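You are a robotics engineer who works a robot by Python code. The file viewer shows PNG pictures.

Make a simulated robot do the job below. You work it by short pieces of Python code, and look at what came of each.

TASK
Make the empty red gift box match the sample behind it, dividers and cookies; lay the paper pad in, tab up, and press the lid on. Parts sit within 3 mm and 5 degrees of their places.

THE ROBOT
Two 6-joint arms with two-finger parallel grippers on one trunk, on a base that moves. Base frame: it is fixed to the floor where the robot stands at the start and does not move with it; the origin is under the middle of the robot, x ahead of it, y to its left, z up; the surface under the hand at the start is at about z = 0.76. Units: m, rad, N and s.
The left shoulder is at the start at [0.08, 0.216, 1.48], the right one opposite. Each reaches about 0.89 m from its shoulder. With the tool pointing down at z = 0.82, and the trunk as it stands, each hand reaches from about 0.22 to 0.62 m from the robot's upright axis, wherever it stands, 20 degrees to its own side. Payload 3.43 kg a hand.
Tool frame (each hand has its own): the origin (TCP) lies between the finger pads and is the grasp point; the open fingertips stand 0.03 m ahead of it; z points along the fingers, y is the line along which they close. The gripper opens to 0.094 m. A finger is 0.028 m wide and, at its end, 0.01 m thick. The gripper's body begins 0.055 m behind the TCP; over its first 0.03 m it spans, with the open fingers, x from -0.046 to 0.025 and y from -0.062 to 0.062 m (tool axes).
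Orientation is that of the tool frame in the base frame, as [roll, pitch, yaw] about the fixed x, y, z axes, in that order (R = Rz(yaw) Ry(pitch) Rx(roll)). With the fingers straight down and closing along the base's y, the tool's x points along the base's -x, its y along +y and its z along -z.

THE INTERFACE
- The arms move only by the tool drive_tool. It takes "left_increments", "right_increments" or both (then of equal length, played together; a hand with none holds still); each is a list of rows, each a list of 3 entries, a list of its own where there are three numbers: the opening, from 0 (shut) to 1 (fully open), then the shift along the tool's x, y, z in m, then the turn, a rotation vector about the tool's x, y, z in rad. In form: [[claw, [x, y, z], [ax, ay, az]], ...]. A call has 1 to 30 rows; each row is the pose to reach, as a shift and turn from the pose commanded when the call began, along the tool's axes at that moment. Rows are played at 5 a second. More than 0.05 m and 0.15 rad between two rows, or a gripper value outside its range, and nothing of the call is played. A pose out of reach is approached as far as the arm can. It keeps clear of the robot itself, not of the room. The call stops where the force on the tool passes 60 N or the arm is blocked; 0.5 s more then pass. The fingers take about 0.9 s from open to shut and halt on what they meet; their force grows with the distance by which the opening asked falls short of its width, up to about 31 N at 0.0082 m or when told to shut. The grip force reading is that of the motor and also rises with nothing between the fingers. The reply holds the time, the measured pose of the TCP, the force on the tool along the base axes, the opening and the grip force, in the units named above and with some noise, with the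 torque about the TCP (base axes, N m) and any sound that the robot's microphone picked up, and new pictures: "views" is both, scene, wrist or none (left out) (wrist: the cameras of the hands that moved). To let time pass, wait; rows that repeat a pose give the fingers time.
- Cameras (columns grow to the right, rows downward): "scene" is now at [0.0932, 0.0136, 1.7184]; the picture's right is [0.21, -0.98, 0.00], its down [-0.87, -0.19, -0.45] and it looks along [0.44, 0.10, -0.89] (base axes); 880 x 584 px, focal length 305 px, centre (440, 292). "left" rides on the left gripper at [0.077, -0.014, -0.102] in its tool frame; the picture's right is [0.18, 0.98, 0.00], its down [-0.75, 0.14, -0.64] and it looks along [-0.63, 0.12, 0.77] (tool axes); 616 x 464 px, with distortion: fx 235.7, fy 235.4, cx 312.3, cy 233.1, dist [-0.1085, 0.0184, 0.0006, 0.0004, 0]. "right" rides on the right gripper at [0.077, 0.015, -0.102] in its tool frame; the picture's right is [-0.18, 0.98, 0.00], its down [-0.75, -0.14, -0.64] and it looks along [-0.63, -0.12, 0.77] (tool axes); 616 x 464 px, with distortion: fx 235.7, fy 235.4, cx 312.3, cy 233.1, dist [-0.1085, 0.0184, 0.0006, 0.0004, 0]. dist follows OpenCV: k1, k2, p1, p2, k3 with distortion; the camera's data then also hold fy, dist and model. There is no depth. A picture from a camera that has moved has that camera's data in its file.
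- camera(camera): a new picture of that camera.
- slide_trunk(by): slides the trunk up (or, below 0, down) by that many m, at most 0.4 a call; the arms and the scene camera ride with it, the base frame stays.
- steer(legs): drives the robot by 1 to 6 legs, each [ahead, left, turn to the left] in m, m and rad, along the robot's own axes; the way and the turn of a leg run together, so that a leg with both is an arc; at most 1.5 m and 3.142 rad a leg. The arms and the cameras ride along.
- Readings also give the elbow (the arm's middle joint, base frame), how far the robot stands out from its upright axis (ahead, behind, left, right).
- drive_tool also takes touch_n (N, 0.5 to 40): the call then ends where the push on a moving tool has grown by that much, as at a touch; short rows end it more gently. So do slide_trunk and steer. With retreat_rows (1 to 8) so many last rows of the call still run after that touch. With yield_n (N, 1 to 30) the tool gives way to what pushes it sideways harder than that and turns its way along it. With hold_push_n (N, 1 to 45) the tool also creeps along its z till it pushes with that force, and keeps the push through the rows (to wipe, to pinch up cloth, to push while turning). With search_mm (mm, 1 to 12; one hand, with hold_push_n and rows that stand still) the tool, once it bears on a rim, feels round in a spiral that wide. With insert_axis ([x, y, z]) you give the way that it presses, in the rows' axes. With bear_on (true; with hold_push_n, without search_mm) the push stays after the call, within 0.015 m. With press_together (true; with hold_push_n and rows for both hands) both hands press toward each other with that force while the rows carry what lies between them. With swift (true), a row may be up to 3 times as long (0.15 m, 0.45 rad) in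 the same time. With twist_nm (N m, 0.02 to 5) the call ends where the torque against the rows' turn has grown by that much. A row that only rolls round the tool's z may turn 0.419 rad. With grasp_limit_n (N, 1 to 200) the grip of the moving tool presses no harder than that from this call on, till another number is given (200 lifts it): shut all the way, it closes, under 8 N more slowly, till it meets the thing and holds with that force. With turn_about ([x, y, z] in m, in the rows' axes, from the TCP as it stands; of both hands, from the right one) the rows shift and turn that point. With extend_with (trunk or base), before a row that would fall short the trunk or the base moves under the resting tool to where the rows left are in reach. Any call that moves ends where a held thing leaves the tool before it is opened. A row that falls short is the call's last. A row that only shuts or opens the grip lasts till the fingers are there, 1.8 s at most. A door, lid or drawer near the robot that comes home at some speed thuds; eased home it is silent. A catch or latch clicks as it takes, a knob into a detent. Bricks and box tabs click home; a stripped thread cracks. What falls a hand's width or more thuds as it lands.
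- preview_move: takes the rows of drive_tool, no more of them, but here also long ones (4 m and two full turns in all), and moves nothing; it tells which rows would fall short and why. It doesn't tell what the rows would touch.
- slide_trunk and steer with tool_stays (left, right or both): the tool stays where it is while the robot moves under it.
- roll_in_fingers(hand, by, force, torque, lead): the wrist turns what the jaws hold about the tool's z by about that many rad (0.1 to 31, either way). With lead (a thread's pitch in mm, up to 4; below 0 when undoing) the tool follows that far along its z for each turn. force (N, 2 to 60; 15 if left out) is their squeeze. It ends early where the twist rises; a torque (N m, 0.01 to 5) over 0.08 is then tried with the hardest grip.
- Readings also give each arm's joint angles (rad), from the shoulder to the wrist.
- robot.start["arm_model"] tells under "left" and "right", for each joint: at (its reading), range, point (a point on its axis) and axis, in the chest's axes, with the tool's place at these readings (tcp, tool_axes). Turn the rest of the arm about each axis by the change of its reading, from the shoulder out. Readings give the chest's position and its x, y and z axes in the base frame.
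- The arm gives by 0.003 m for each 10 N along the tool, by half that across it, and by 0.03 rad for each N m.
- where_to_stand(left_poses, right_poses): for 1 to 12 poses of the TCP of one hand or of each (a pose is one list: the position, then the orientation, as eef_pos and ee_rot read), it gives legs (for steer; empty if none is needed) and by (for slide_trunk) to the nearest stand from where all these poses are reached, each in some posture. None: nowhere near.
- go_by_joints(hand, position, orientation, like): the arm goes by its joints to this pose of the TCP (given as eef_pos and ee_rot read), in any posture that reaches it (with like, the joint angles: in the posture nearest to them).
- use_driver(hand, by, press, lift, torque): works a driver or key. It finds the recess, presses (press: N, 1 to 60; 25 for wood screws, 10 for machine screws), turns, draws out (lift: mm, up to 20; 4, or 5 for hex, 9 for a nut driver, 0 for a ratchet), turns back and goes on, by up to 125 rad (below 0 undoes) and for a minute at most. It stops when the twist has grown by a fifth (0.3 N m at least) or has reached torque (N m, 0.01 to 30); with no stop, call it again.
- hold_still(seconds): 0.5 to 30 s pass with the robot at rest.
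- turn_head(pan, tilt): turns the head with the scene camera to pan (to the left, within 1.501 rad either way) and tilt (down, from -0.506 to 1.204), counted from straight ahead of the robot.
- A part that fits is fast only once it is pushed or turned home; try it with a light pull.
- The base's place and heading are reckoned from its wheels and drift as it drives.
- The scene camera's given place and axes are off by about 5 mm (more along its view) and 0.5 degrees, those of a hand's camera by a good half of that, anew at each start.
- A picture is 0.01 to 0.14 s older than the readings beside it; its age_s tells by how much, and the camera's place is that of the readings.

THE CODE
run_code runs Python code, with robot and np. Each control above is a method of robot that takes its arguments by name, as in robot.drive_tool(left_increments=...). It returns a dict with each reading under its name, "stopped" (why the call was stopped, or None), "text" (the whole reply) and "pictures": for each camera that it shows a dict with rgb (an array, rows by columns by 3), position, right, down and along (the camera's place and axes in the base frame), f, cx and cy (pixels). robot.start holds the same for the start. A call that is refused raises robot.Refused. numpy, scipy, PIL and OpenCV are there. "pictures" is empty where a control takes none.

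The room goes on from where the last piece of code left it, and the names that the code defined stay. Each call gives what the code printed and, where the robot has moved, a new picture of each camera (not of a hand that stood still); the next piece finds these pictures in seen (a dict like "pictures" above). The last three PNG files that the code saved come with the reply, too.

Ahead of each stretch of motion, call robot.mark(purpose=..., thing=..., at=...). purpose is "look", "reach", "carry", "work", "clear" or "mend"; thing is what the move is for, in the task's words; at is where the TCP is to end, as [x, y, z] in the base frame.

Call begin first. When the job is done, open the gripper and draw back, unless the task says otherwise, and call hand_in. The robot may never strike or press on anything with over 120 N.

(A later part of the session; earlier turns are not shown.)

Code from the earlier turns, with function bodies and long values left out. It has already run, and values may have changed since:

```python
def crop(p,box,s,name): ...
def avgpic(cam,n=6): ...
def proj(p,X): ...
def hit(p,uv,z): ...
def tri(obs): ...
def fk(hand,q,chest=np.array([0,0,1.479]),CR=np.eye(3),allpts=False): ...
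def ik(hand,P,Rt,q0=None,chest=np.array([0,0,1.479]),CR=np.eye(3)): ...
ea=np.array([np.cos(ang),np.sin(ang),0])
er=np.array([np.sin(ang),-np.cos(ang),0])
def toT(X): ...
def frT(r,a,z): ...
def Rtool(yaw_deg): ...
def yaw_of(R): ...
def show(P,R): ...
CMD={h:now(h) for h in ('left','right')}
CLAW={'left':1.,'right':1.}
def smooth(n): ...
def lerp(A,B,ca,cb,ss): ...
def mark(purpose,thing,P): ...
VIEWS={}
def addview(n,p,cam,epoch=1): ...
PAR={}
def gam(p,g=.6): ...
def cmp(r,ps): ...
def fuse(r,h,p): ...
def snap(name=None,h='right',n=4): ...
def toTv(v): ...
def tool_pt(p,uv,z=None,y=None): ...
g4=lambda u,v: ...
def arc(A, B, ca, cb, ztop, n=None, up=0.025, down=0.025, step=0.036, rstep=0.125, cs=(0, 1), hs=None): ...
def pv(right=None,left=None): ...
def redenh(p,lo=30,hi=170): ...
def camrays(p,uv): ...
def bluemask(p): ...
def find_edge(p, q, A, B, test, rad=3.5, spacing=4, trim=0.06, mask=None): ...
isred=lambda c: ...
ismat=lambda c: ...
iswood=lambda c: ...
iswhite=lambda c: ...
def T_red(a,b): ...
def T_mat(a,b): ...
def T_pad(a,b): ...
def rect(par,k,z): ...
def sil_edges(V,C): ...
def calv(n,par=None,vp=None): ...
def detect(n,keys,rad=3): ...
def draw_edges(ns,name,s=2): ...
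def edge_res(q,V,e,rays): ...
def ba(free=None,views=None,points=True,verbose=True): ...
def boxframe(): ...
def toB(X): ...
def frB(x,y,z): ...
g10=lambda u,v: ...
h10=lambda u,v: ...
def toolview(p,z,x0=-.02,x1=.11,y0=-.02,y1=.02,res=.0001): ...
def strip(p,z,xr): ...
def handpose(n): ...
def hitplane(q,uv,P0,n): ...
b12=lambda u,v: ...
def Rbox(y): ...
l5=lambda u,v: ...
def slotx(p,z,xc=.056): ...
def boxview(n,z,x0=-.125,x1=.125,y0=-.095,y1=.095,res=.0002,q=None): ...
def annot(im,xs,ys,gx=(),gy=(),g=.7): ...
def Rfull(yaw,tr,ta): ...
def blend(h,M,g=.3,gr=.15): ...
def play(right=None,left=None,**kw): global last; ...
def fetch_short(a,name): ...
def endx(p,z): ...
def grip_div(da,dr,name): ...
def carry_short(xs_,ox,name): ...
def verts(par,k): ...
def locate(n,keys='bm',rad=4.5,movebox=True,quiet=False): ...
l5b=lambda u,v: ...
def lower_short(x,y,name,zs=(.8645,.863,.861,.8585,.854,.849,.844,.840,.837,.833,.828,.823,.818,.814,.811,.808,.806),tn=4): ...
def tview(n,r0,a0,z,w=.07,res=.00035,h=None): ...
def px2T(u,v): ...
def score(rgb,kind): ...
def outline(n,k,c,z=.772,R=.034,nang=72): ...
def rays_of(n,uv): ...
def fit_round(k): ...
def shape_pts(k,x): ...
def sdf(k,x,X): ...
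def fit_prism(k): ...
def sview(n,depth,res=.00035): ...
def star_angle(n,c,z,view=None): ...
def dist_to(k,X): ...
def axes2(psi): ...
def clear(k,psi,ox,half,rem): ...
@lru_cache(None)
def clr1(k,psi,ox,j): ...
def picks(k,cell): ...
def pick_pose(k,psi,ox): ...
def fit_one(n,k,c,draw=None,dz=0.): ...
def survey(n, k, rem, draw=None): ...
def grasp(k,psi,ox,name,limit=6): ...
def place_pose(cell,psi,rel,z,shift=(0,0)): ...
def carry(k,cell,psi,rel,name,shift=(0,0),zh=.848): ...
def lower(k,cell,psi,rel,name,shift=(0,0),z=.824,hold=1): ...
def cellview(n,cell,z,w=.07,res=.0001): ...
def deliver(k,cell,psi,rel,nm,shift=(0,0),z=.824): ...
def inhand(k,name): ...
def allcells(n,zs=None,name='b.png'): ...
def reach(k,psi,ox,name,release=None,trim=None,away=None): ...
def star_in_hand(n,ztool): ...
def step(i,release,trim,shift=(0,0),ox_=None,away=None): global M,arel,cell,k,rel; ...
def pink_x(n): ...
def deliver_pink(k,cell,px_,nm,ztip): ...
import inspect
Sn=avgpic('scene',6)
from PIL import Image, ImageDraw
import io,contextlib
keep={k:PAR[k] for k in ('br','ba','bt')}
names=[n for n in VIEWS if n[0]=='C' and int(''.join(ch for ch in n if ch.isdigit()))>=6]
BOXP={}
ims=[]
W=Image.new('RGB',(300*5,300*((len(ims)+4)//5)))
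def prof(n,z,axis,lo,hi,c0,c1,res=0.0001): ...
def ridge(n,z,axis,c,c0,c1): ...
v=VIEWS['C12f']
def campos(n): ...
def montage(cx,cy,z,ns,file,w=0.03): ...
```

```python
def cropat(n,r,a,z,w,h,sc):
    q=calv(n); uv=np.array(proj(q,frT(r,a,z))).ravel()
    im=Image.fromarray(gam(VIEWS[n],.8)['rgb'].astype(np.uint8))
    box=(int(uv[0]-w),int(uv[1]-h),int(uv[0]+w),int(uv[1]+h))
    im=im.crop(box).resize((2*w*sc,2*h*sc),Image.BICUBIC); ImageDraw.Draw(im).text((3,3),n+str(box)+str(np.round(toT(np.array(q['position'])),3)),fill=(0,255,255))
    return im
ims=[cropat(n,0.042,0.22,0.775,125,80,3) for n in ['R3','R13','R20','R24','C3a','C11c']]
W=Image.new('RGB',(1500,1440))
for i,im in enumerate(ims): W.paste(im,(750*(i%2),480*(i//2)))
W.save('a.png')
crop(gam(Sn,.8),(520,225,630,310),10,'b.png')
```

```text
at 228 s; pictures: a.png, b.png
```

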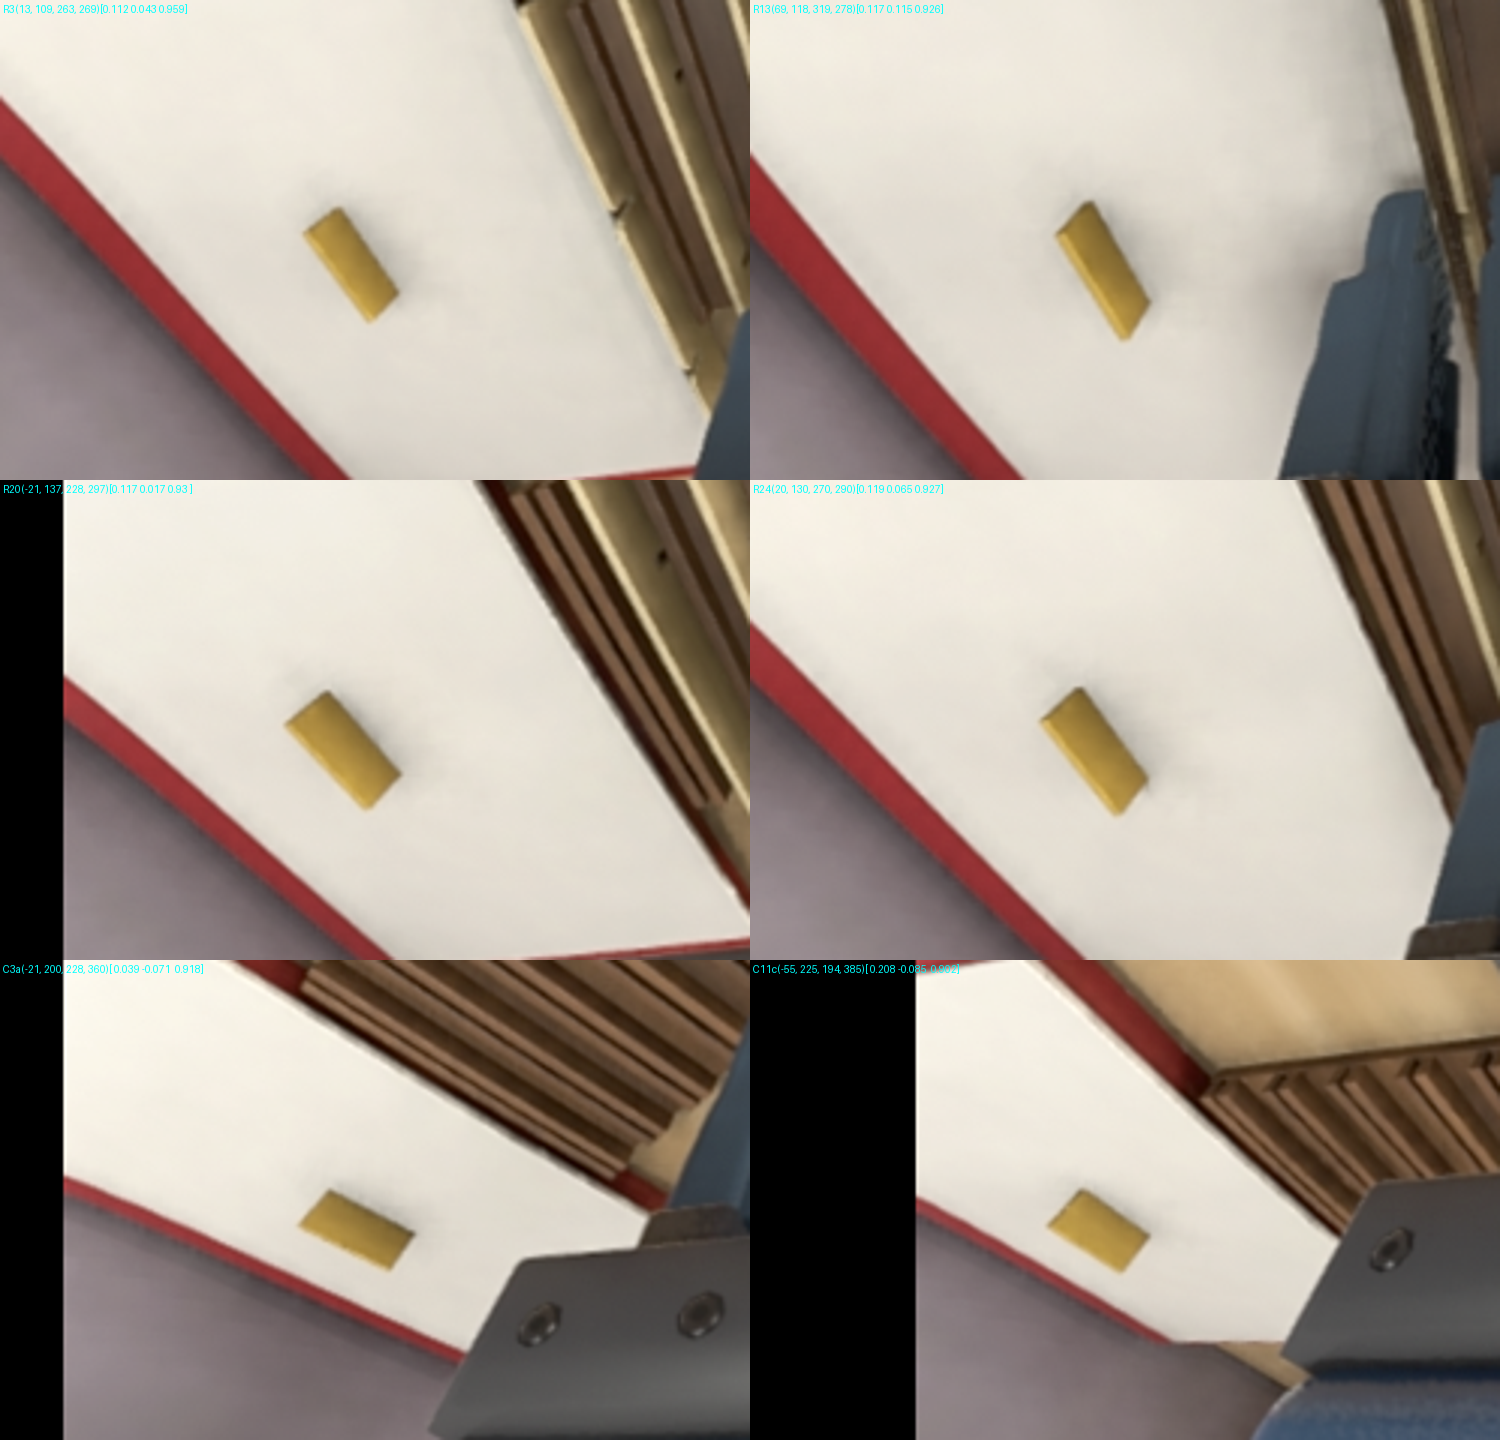

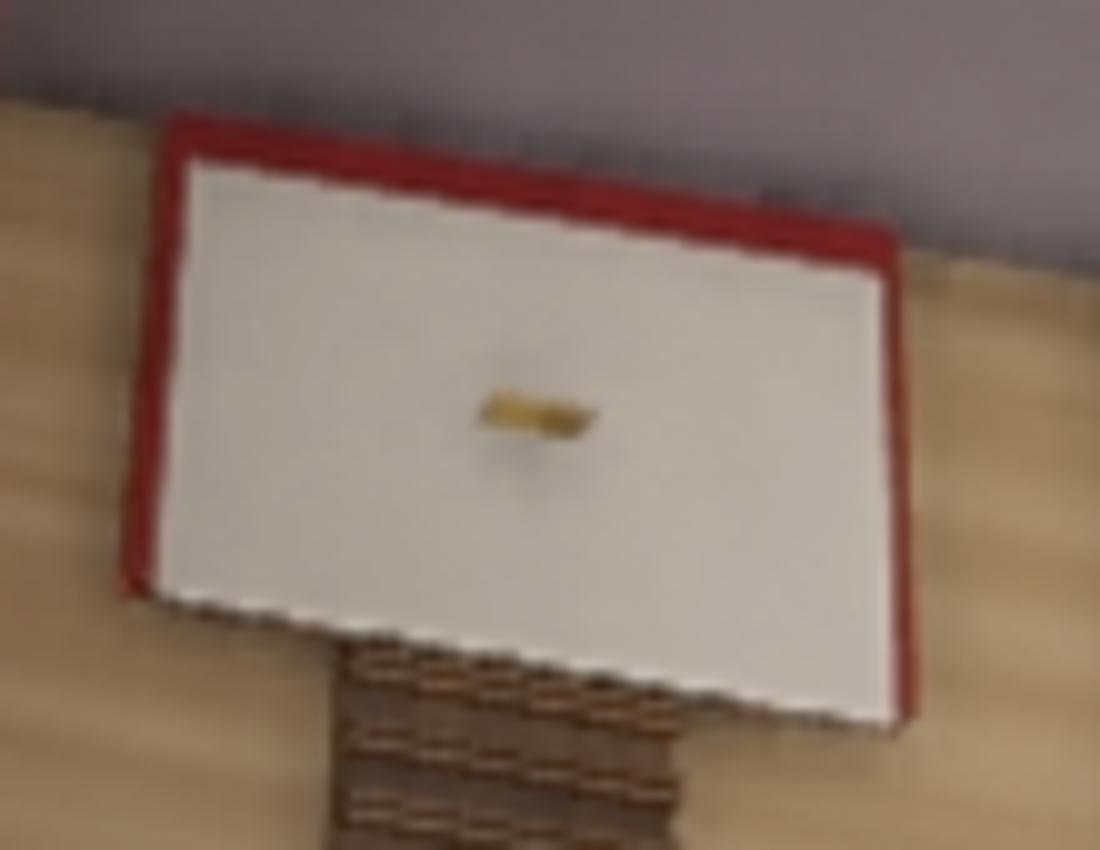

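```python
def pvtxt(h,rows):
    P0,R0=CMD[h]
    from scipy.spatial.transform import Rotation as Ro
    inc=[[float(c),list(map(float,R0.T@(P-P0))),list(map(float,Ro.from_matrix(R0.T@R).as_rotvec()))] for P,R,c in rows]
    r=robot.preview_move(**{h+'_increments':inc}); return r['text']
for z in (0.812,0.83,0.85,0.87):
    print(z,pvtxt('right',[(frT(-0.15,0.05,0.875),Rtool(90),0.3),(frT(0.041,0.2235,z),Rtool(90),0.3)]))
for z in (0.83,0.87,0.89,0.9):
    print(z,pvtxt('right',[(frT(-0.268,-0.048,z),Rtool(90),0.3)]))
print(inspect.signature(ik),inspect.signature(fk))
print(robot.start['arm_model']['right'])
```

```text
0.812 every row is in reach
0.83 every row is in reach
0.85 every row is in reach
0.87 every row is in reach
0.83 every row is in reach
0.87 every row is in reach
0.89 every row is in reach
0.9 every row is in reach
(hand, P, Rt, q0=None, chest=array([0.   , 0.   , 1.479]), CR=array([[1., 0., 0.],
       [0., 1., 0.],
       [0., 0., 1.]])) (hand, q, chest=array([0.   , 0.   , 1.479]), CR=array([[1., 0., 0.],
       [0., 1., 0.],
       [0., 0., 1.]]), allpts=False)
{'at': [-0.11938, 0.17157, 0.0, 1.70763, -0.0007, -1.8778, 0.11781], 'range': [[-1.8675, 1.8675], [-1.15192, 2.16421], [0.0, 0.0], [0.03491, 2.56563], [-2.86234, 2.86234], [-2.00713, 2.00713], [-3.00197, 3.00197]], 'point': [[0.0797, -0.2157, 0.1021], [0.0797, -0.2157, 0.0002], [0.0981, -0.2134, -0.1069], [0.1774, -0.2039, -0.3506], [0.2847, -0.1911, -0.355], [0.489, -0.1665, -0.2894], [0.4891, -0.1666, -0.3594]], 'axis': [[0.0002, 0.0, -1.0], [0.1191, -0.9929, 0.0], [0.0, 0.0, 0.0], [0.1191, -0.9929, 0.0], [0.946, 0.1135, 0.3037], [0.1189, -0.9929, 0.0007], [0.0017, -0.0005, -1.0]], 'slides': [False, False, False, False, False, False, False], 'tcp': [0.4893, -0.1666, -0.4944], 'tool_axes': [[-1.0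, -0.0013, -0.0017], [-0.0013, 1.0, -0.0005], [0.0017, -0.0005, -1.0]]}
at 228 s; pictures: scene
```

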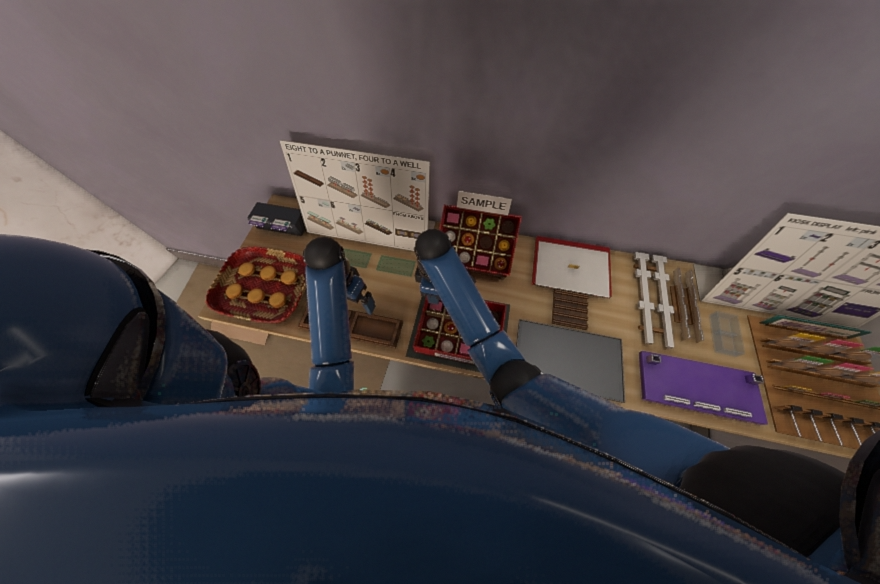

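```python
PAR.update(keep)
A=CMD['right']; B=(frT(-0.215,0.012,0.876),Rtool(89.5))
mark('reach','paper pad tab',frT(0.041,0.2235,0.812))
rows=lerp(A,B,CLAW['right'],0.3,smooth(5))
r=play(right=rows,grasp_limit_n=200)
snap('F1',n=6)
locate('F1'); BOXP['F1']={k:PAR[k] for k in ('br','ba','bt')}; print(BOXP['F1'])
allcells('F1',name='a.png')
```

```text
right T=[-0.2136  0.0123  0.876 ] yaw=89.29 tilt(r,a)=-0.08,-0.04 err(mm) [1.4 0.3 0. ] open 0.0286 grip 0.0 F [0.4 0.1 0.1] Tq [ 0.05  0.01 -0.01] t 229.8
F1 adj [ 0.   0.3 -0.5  1.4 -0.5 -0.3 -0.1  0.2 -1.1] b01[42]:-0.0/0.4 b23[29]:0.0/0.4 b15[10]:-0.1/0.4 b56[51]:0.2/0.1 b26[4]:0.1/0.2 m12[67]:0.0/0.1 m23[30]:-0.0/0.1
  box xyz [0.0542 0.061  0.8757] yaw rel 89.85 | cmd [0.0532 0.0608 0.876 ] 90.08 T=[-0.214   0.0122  0.8757] yaw=89.27 tilt(r,a)=-0.16,-0.04
{'br': -0.26885681102915204, 'ba': -0.048290768045291026, 'bt': -0.010139393764785756}
at 230 s; pictures: scene, right, a.png
```

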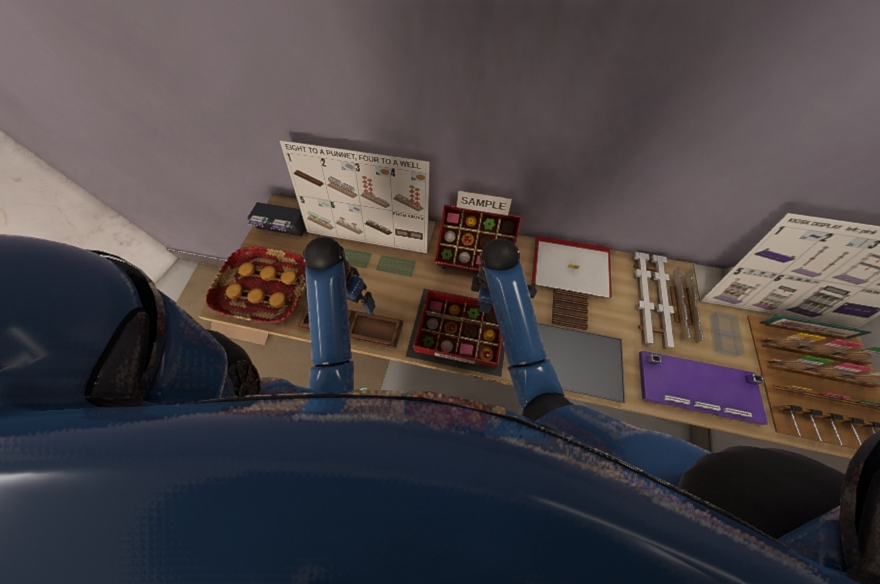

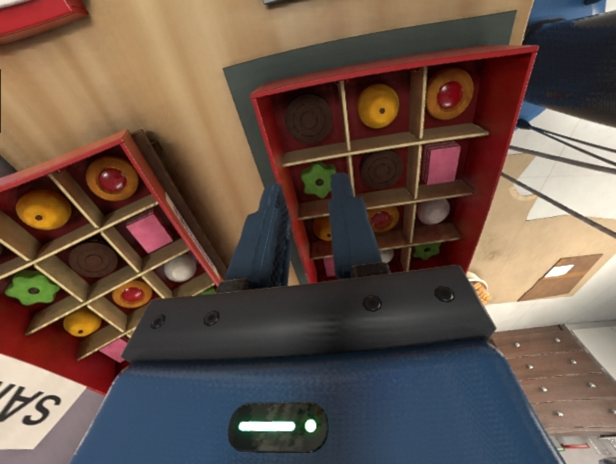

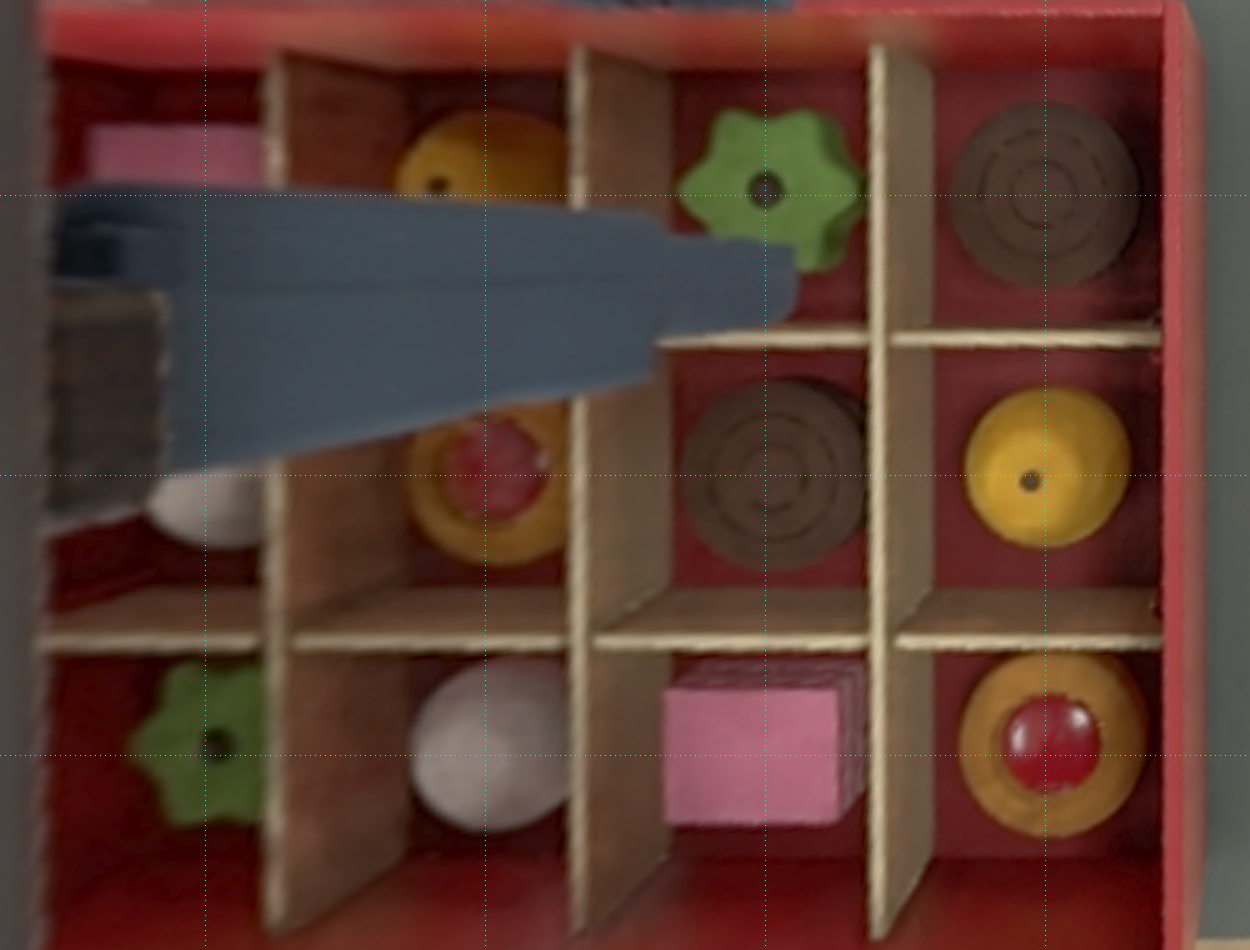

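```python
A=CMD['right']; B=(frT(0.041,0.2235,0.846),Rtool(89.6))
ss=smooth(11)
rows=[]
for s in ss:
    (P,R,c),=lerp(A,B,0.3,0.3,[s])
    P=P.copy(); P[2]=A[0][2]+(B[0][2]-A[0][2])*s**2
    rows.append((P,R,c))
print(pv(right=rows))
r=play(right=rows)
snap('F2',n=6)
print(r['text'])
Sn=avgpic('scene',8); addview('SF2',Sn,'scene')
crop(gam(Sn,.7),(405,195,535,375),6,'a.png')
```

```text
True
right T=[0.043  0.2253 0.8449] yaw=89.73 tilt(r,a)=-0.24,0.09 err(mm) [ 2.   1.8 -1.1] open 0.0286 grip 0.1 F [ 0.4  0.3 -0.7] Tq [0.   0.   0.02] t 232.5
time: 232.5
left_eef_pos: [0.7512, 0.5447, 0.8835]
left_ee_rot: [-3.139, 0.004, 2.561]
left_wrist_force: [0.0, -0.3, -0.1]
left_ft_torque: [-0.02, 0.0, -0.03]
left_opening: 0.0937
left_gripper_force: 0.1
left_joint angles: [0.309, -0.084, 0.0, 2.053, 0.005, -1.965, -0.511]
left_elbow: [0.4424, 0.5653, 0.9991]
right_eef_pos: [0.794, -0.1229, 0.8447]
right_ee_rot: [-3.14, 0.003, -1.951]
right_wrist_force: [0.1, -0.5, -0.7]
right_ft_torque: [0.0, 0.0, 0.02]
right_opening: 0.0286
right_gripper_force: 0.1
right_joint angles: [0.136, 0.771, 0.0, 0.66, 0.005, -1.431, -1.702]
right_elbow: [0.527, 0.0281, 1.1314]
right joints allow a turn about the tool's z of: [4.712, -1.222]
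trunk travel left (down, up): [-0.696, 0.144]
robot x, y, heading: [0.2852, 0.3952, -0.371]
stands out: [0.712, 0.38, 0.374, 0.399]
chest position: [0.2848, 0.3944, 1.3642]
chest axes: [[0.9304, -0.3666, 0.0], [0.3666, 0.9304, -0.0001], [0.0, 0.0001, 1.0]]
head pan, tilt: [0.213, 1.107]
at 233 s; pictures: scene, right, a.png
```

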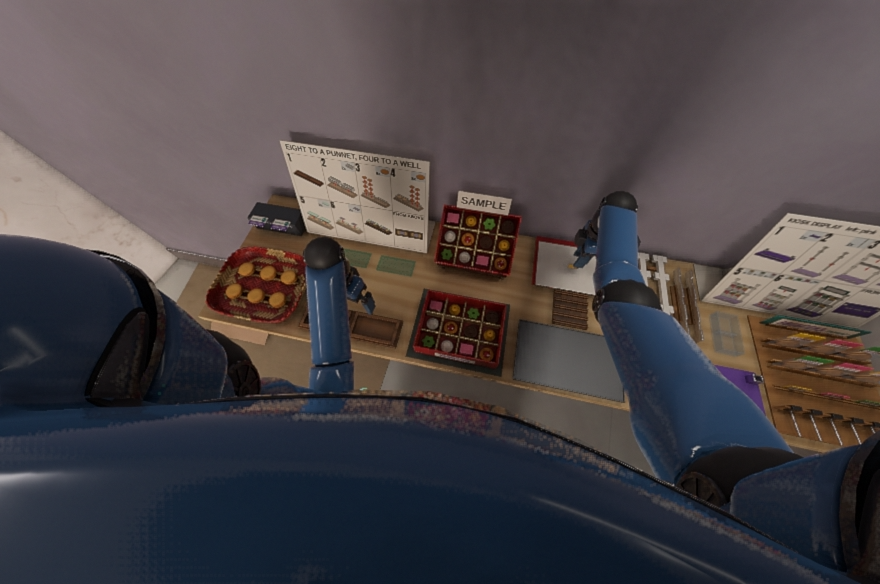

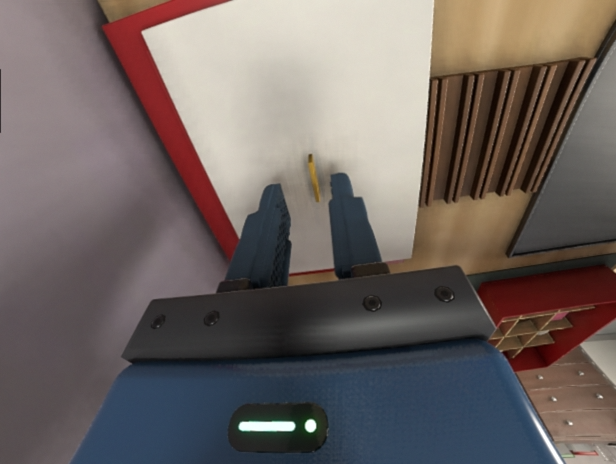

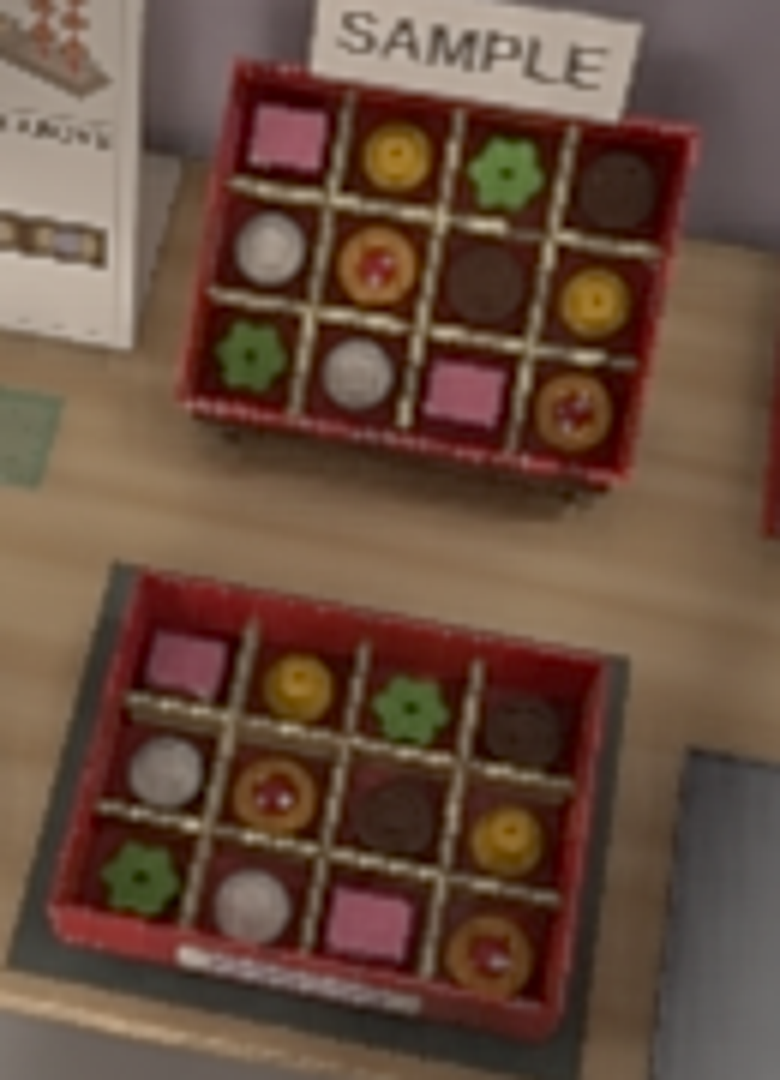

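```python
import cv2
def rect(n,z,r0,r1,a0,a1,res,q=None):
    q=q or calv(n)
    rs=np.arange(r0,r1,res); as_=np.arange(a1,a0,-res)
    Rr,Aa=np.meshgrid(rs,as_)
    X=frT(0,0,0)[None,:]+Rr.ravel()[:,None]*er+Aa.ravel()[:,None]*ea+np.array([0,0,z])
    uv=np.array(proj(q,X)).reshape(-1,2) if np.array(proj(q,X)).shape[-1]==2 else np.array(proj(q,X)).T
    m=uv.reshape(len(as_),len(rs),2).astype(np.float32)
    return cv2.remap(np.asarray(VIEWS[n]['rgb']).astype(np.float32),m[...,0],m[...,1],cv2.INTER_CUBIC).clip(0,255).astype(np.uint8)
print(frT(0,0,0), show(VIEWS['F2']['P'],VIEWS['F2']['R']), toT(np.array(calv('F2')['position'])))
Image.fromarray(rect('F2',0.778,-0.09,0.17,0.12,0.35,0.0002)).save('a.png')
Image.fromarray(rect('F2',0.7935,0.01,0.08,0.205,0.245,0.00005)).save('b.png')
```

```text
[0.6 0.  0. ] T=[0.043  0.2253 0.8449] yaw=89.73 tilt(r,a)=-0.24,0.09 [0.1198 0.2083 0.9422]
at 233 s; pictures: a.png, b.png
```

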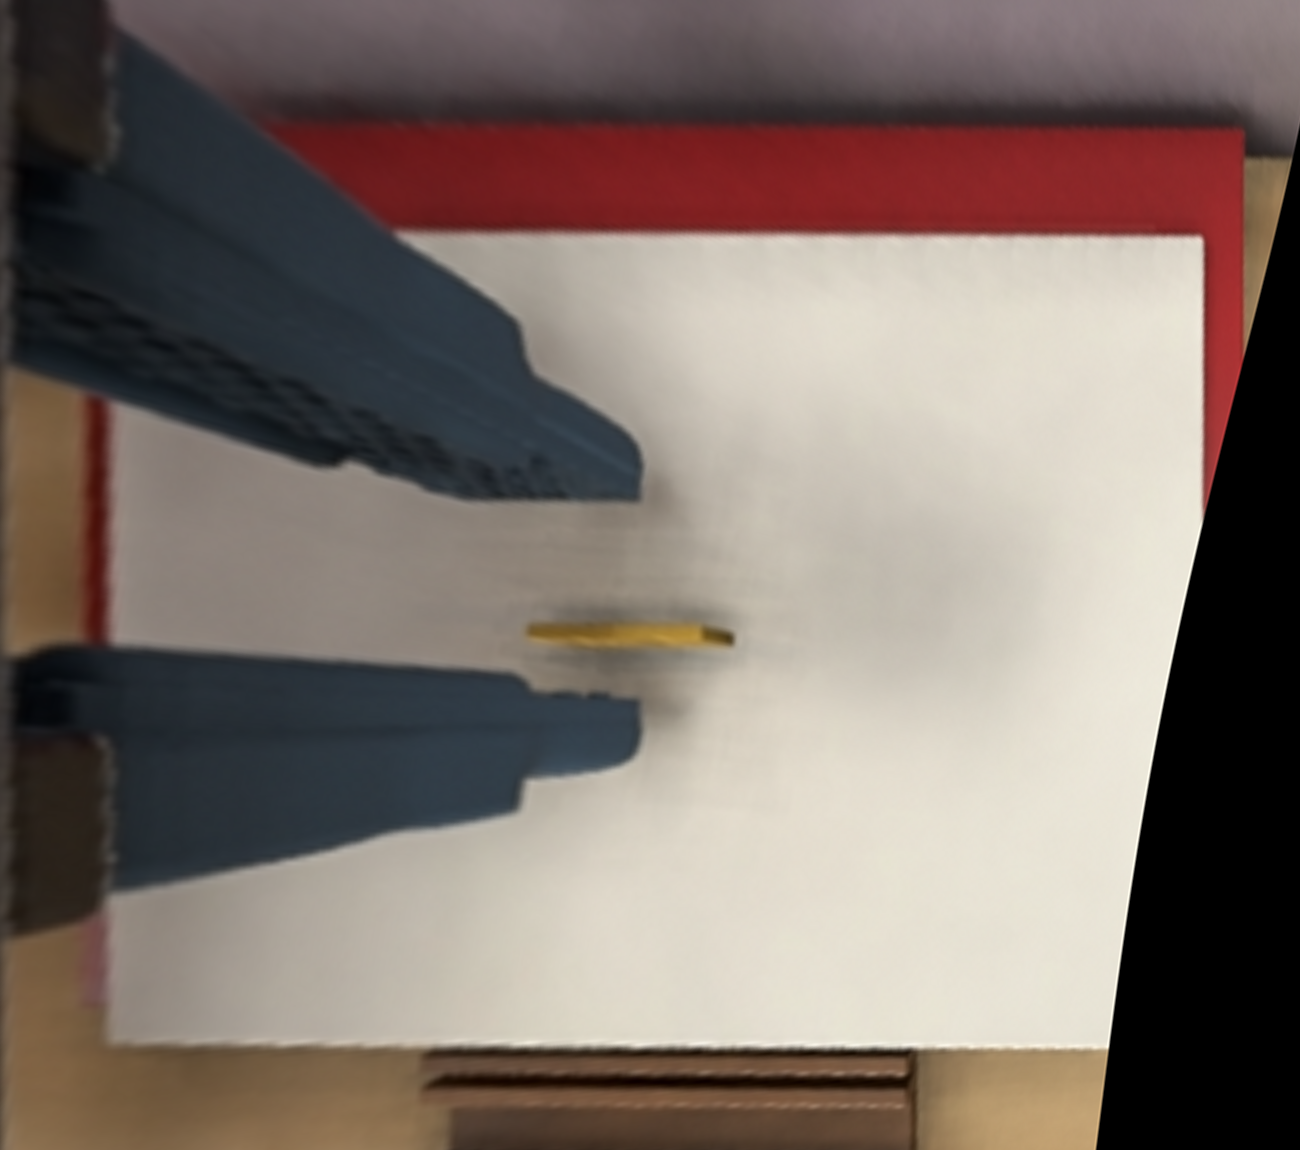

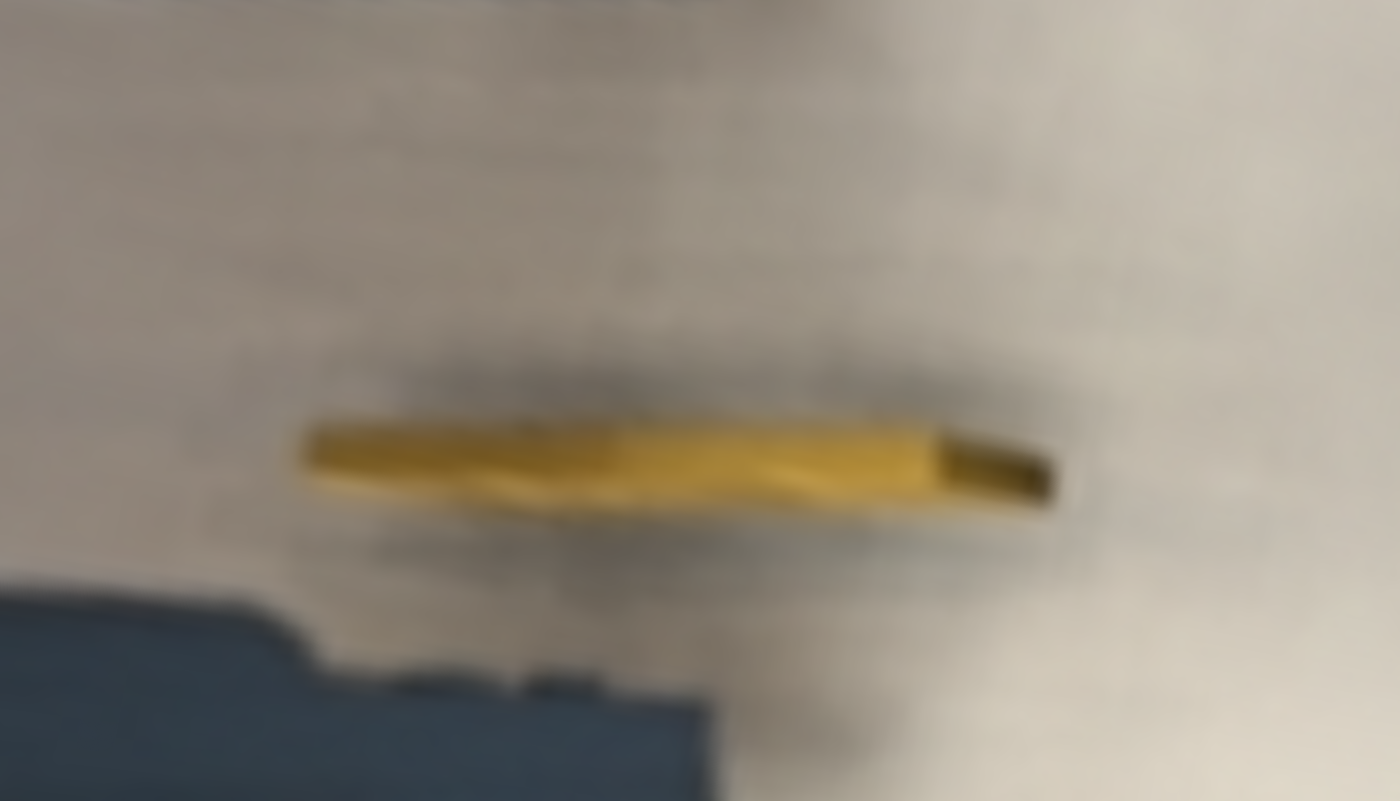

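```python
A=CMD['right']; B=(frT(0.0408,0.2222,0.8122),Rtool(89.65))
mark('reach','paper pad tab',B[0])
rows=lerp(A,B,0.3,0.13,[0.25,0.6,0.87,1.0])+[(B[0],B[1],0.13)]
r=play(right=rows)
snap('F3',n=4)
print(toT(np.array(calv('F3')['position'])))
Image.fromarray(rect('F3',0.7935,0.0,0.09,0.195,0.25,0.0001)).save('b.png')
```

```text
right T=[0.0423 0.2236 0.8122] yaw=89.68 tilt(r,a)=-0.26,0.02 err(mm) [ 1.5  1.4 -0. ] open 0.0176 grip 0.0 F [ 0.4  0.4 -0.3] Tq [-0.03  0.03 -0.02] t 234.2
[0.1192 0.2067 0.9095]
at 234 s; pictures: scene, right, b.png
```

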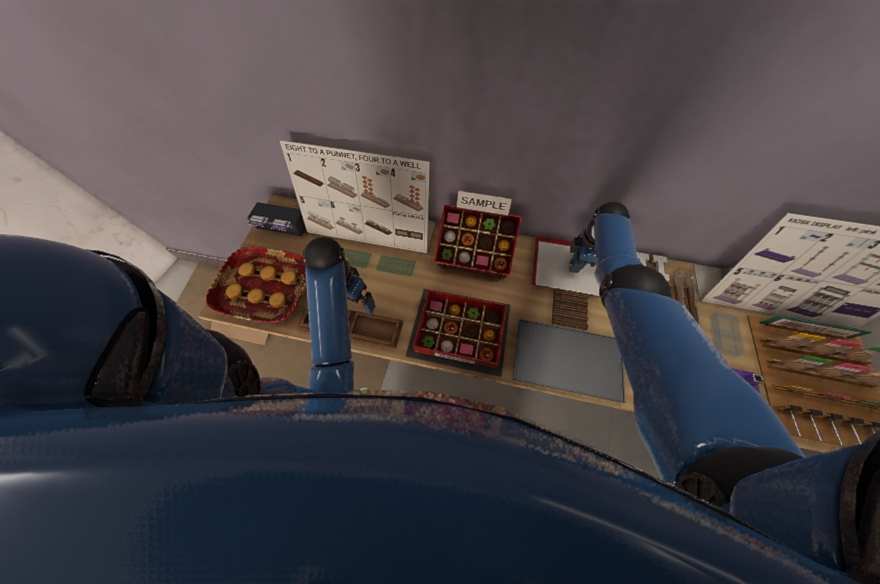

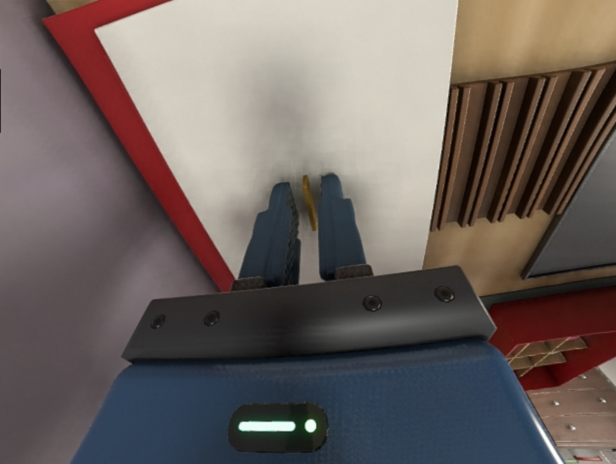

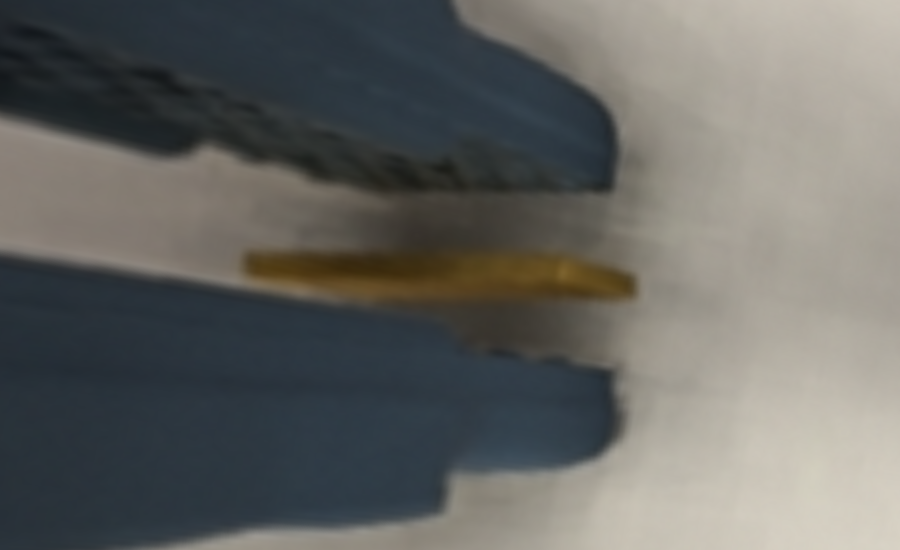

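```python
P,R=CMD['right']
r=play(right=[(P,R,0.0)]*2)
print(r['right_opening'],r['right_gripper_force'])
snap('F4',n=3)
mark('carry','paper pad',frT(-0.2686,-0.0483,0.829))
pts=[(0.0408,0.2222,0.817),(0.0408,0.221,0.829),(0.0405,0.212,0.846),(0.040,0.19,0.860),(0.038,0.158,0.867),(0.033,0.122,0.869),(0.025,0.092,0.869),(0.018,0.074,0.869),(0.015,0.068,0.869)]
rows=[(frT(*p),R,0.0) for p in pts]
print(pv(right=rows))
r=play(right=rows)
snap('F5',n=6)
Sn=avgpic('scene',8); addview('SF5',Sn,'scene')
crop(gam(Sn,.8),(510,225,630,335),8,'a.png')
```

```text
right T=[0.042  0.223  0.8118] yaw=89.68 tilt(r,a)=-0.26,-0.02 err(mm) [ 1.2  0.8 -0.4] open 0.002 grip 30.9 F [-0.  -1.1  1.6] Tq [-0.01  0.11  0.03] t 235.0
{'right_mean force': [-0.17, 0.02, 0.84]}
0.002 30.9
True
right T=[0.0151 0.0691 0.8682] yaw=89.72 tilt(r,a)=-0.21,0.03 err(mm) [ 0.1  1.1 -0.8] open 0.002 grip 30.8 F [0.3 0.9 0.6] Tq [-0.02  0.02  0.  ] t 237.2
at 237 s; pictures: scene, right, a.png
```

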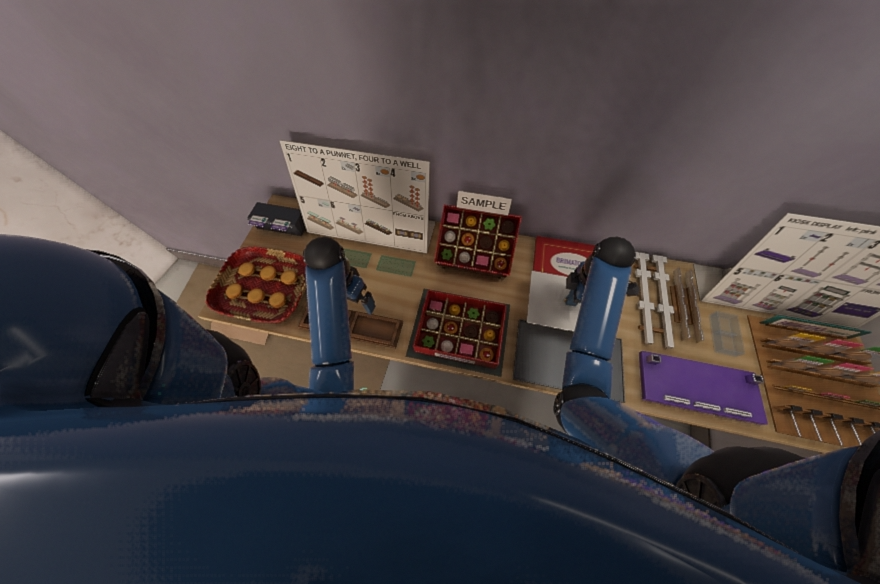

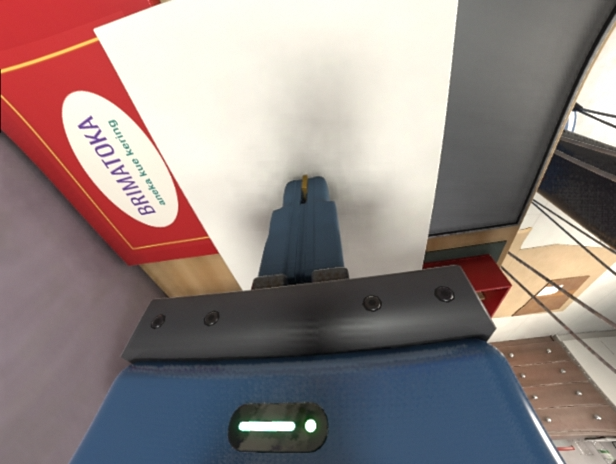

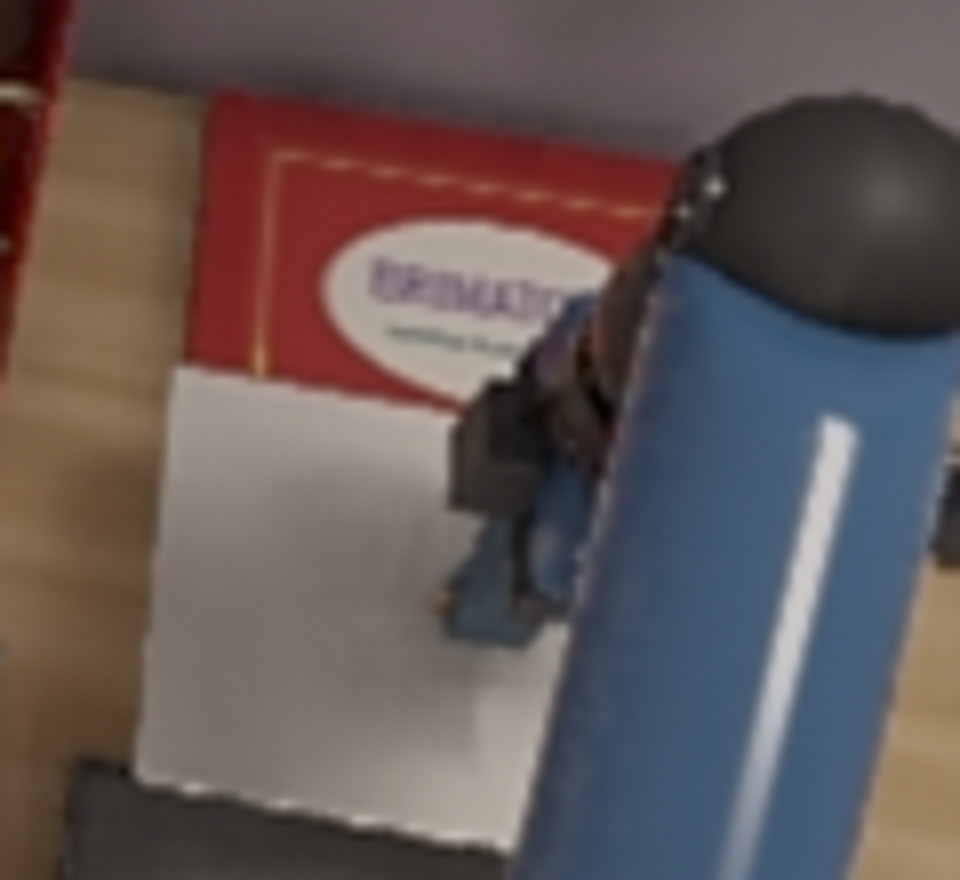

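```python
def projN(q,X):
    u=np.array(proj(q,X)); return u.reshape(-1,2) if u.shape[-1]==2 else u.T
def samp(n,X,q=None):
    q=q or calv(n); uv=projN(q,X.reshape(-1,3)).reshape(X.shape[:-1]+(2,)).astype(np.float32)
    im=np.asarray(VIEWS[n]['rgb']).astype(np.float32)
    ok=(uv[...,0]>2)&(uv[...,0]<im.shape[1]-3)&(uv[...,1]>2)&(uv[...,1]<im.shape[0]-3)
    return cv2.remap(im,uv[...,0],uv[...,1],cv2.INTER_CUBIC),ok
def edgeline(n,O,u,v,ts,c,w=0.004,ch=None,res=0.00005,sign=0,thr=12,q=None):
    # for each t: find the edge along v near c ; points O+u*t+v*s
    s=np.arange(c-w,c+w,res); out=[]
    for t in ts:
        X=O[None,None,:]+u[None,None,:]*(t+np.linspace(-0.002,0.002,9))[:,None,None]+v[None,None,:]*s[None,:,None]
        im,ok=samp(n,X,q)
        if not ok.all(): continue
        p=im.mean(0); g=p.mean(1) if ch is None else p@np.array(ch,float)
        from scipy.ndimage import gaussian_filter1d
        d=gaussian_filter1d(g,4,order=1); dd=np.abs(d) if sign==0 else d*sign
        i=dd.argmax()
        if i<8 or i>len(s)-8 or np.ptp(g)<thr: continue
        m=dd>0.5*dd[i]; lo=i; hi=i
        while lo>0 and m[lo-1]: lo-=1
        while hi<len(s)-1 and m[hi+1]: hi+=1
        wgt=dd[lo:hi+1]-0.5*dd[i]
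        out.append((t,(s[lo:hi+1]*wgt).sum()/wgt.sum()))
    return np.array(out)
def fitl(o):
    if len(o)<3: return None
    k=np.ones(len(o),bool)
    for _ in range(3):
        p=np.polyfit(o[k,0],o[k,1],1); e=o[:,1]-np.polyval(p,o[:,0]); k=np.abs(e)<max(2.5*np.median(np.abs(e))*1.5,0.00008)
    return dict(c=round(p[1]*1000,2),deg=round(np.degrees(p[0]),2),n=int(k.sum()),sd=round(e[k].std()*1000,2),mid=(round(o[k,0].mean()*1000,1),round(o[k,1].mean()*1000,2)))
def padintool(n,zt=0.034):
    v=VIEWS[n]; P,R=v['P'],v['R']; O=P+R[:,2]*zt
    x,y=R[:,0],R[:,1]
    print(n,'y-',fitl(edgeline(n,O,x,y,np.arange(-0.04,0.105,0.005),-0.0815,ch=(0,0,1),sign=1)))
    print(n,'y+',fitl(edgeline(n,O,x,y,np.arange(-0.04,0.105,0.005),0.0815,ch=(0,0,1),sign=-1)))
    print(n,'x+',fitl(edgeline(n,O,y,x,np.arange(-0.078,-0.04,0.003),0.109,ch=(0,0,1),sign=-1)))
for n in ('F3','F4','F5'): padintool(n)
print(toTv(VIEWS['F5']['R'][:,0]),toTv(VIEWS['F5']['R'][:,1]))
# pad height from F2 vs F3
for z in (0.776,0.778,0.78):
  for n in ('F2','F3'):
    O=frT(0.041,0.222,z)
    a=fitl(edgeline(n,O,er,ea,np.arange(0.0,0.10,0.005),-0.0815,ch=(0,0,1),sign=1)); b=fitl(edgeline(n,O,er,ea,np.arange(0.0,0.10,0.005),0.0815,ch=(0,0,1),sign=-1))
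    print(z,n,a,b)
```

```text
F3 y- {'c': np.float64(-80.88), 'deg': np.float64(-0.11), 'n': 29, 'sd': np.float64(0.02), 'mid': (np.float64(30.0), np.float64(-80.93))}
F3 y+ {'c': np.float64(81.85), 'deg': np.float64(0.01), 'n': 25, 'sd': np.float64(0.04), 'mid': (np.float64(20.0), np.float64(81.85))}
F3 x+ {'c': np.float64(107.71), 'deg': np.float64(0.03), 'n': 5, 'sd': np.float64(0.0), 'mid': (np.float64(-72.0), np.float64(107.67))}
F4 y- {'c': np.float64(-81.18), 'deg': np.float64(-0.11), 'n': 29, 'sd': np.float64(0.02), 'mid': (np.float64(30.0), np.float64(-81.24))}
F4 y+ {'c': np.float64(81.75), 'deg': np.float64(0.02), 'n': 25, 'sd': np.float64(0.03), 'mid': (np.float64(20.0), np.float64(81.76))}
F4 x+ {'c': np.float64(107.87), 'deg': np.float64(-0.03), 'n': 5, 'sd': np.float64(0.01), 'mid': (np.float64(-72.0), np.float64(107.9))}
F5 y- {'c': np.float64(-81.17), 'deg': np.float64(-0.11), 'n': 26, 'sd': np.float64(0.02), 'mid': (np.float64(28.8), np.float64(-81.23))}
F5 y+ {'c': np.float64(81.71), 'deg': np.float64(0.04), 'n': 25, 'sd': np.float64(0.03), 'mid': (np.float64(20.0), np.float64(81.72))}
F5 x+ {'c': np.float64(107.9), 'deg': np.float64(0.01), 'n': 5, 'sd': np.float64(0.0), 'mid': (np.float64(-72.0), np.float64(107.89))}
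[ 1.     -0.0049 -0.0037] [-0.0049 -1.     -0.0004]
0.776 F2 {'c': np.float64(-82.36), 'deg': np.float64(-0.1), 'n': 18, 'sd': np.float64(0.03), 'mid': (np.float64(42.5), np.float64(-82.43))} {'c': np.float64(82.6), 'deg': np.float64(-0.33), 'n': 20, 'sd': np.float64(0.02), 'mid': (np.float64(47.5), np.float64(82.33))}
0.776 F3 None {'c': np.float64(81.61), 'deg': np.float64(-0.28), 'n': 19, 'sd': np.float64(0.23), 'mid': (np.float64(50.0), np.float64(81.36))}
0.778 F2 None None
0.778 F3 None None
0.78 F2 None None
0.78 F3 None None
at 237 s; pictures: none, as the robot has not moved
```

```python
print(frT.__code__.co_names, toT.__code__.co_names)
O=np.array([0.6,0,0.]); print(frT(0,0,0),toT(CMD['right'][0]))
GL=set()
for f in [play,pv,arc,lerp,smooth,mark,blend,show,snap,locate,boxview,allcells,tview,toolview,Rtool,Rbox,fuse,addview,avgpic,calv,detect,ba,frT,toT,toTv,frB,toB,boxframe,proj,hit,tri,ik,fk,yaw_of,crop,gam]:
    GL|={k for k in f.__code__.co_names if k in globals() and not callable(globals()[k])}
print(GL)
def _t():
  for z in (0.776,0.778,0.78):
    for n in ('F2','F3'):
      O1=frT(0.041,0.222,z)
      a=fitl(edgeline(n,O1,er,ea,np.arange(0.0,0.10,0.005),-0.0815,ch=(0,0,1),sign=1)); b=fitl(edgeline(n,O1,er,ea,np.arange(0.0,0.10,0.005),0.0815,ch=(0,0,1),sign=-1))
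      print(z,n,b['mid'][1]-a['mid'][1],(b['mid'][1]+a['mid'][1])/2,a['deg'],b['deg'])
_t()
```

```text
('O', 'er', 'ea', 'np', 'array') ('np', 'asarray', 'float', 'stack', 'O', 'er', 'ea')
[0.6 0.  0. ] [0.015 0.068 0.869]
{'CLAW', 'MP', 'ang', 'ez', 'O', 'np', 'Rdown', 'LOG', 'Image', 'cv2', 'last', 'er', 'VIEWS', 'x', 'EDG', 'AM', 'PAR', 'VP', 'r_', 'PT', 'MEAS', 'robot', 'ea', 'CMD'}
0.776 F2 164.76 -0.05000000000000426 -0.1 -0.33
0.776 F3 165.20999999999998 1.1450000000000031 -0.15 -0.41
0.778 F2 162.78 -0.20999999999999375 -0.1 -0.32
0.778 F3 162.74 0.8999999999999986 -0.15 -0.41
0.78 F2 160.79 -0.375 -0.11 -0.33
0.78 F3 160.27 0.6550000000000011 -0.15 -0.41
at 237 s; pictures: none, as the robot has not moved
```

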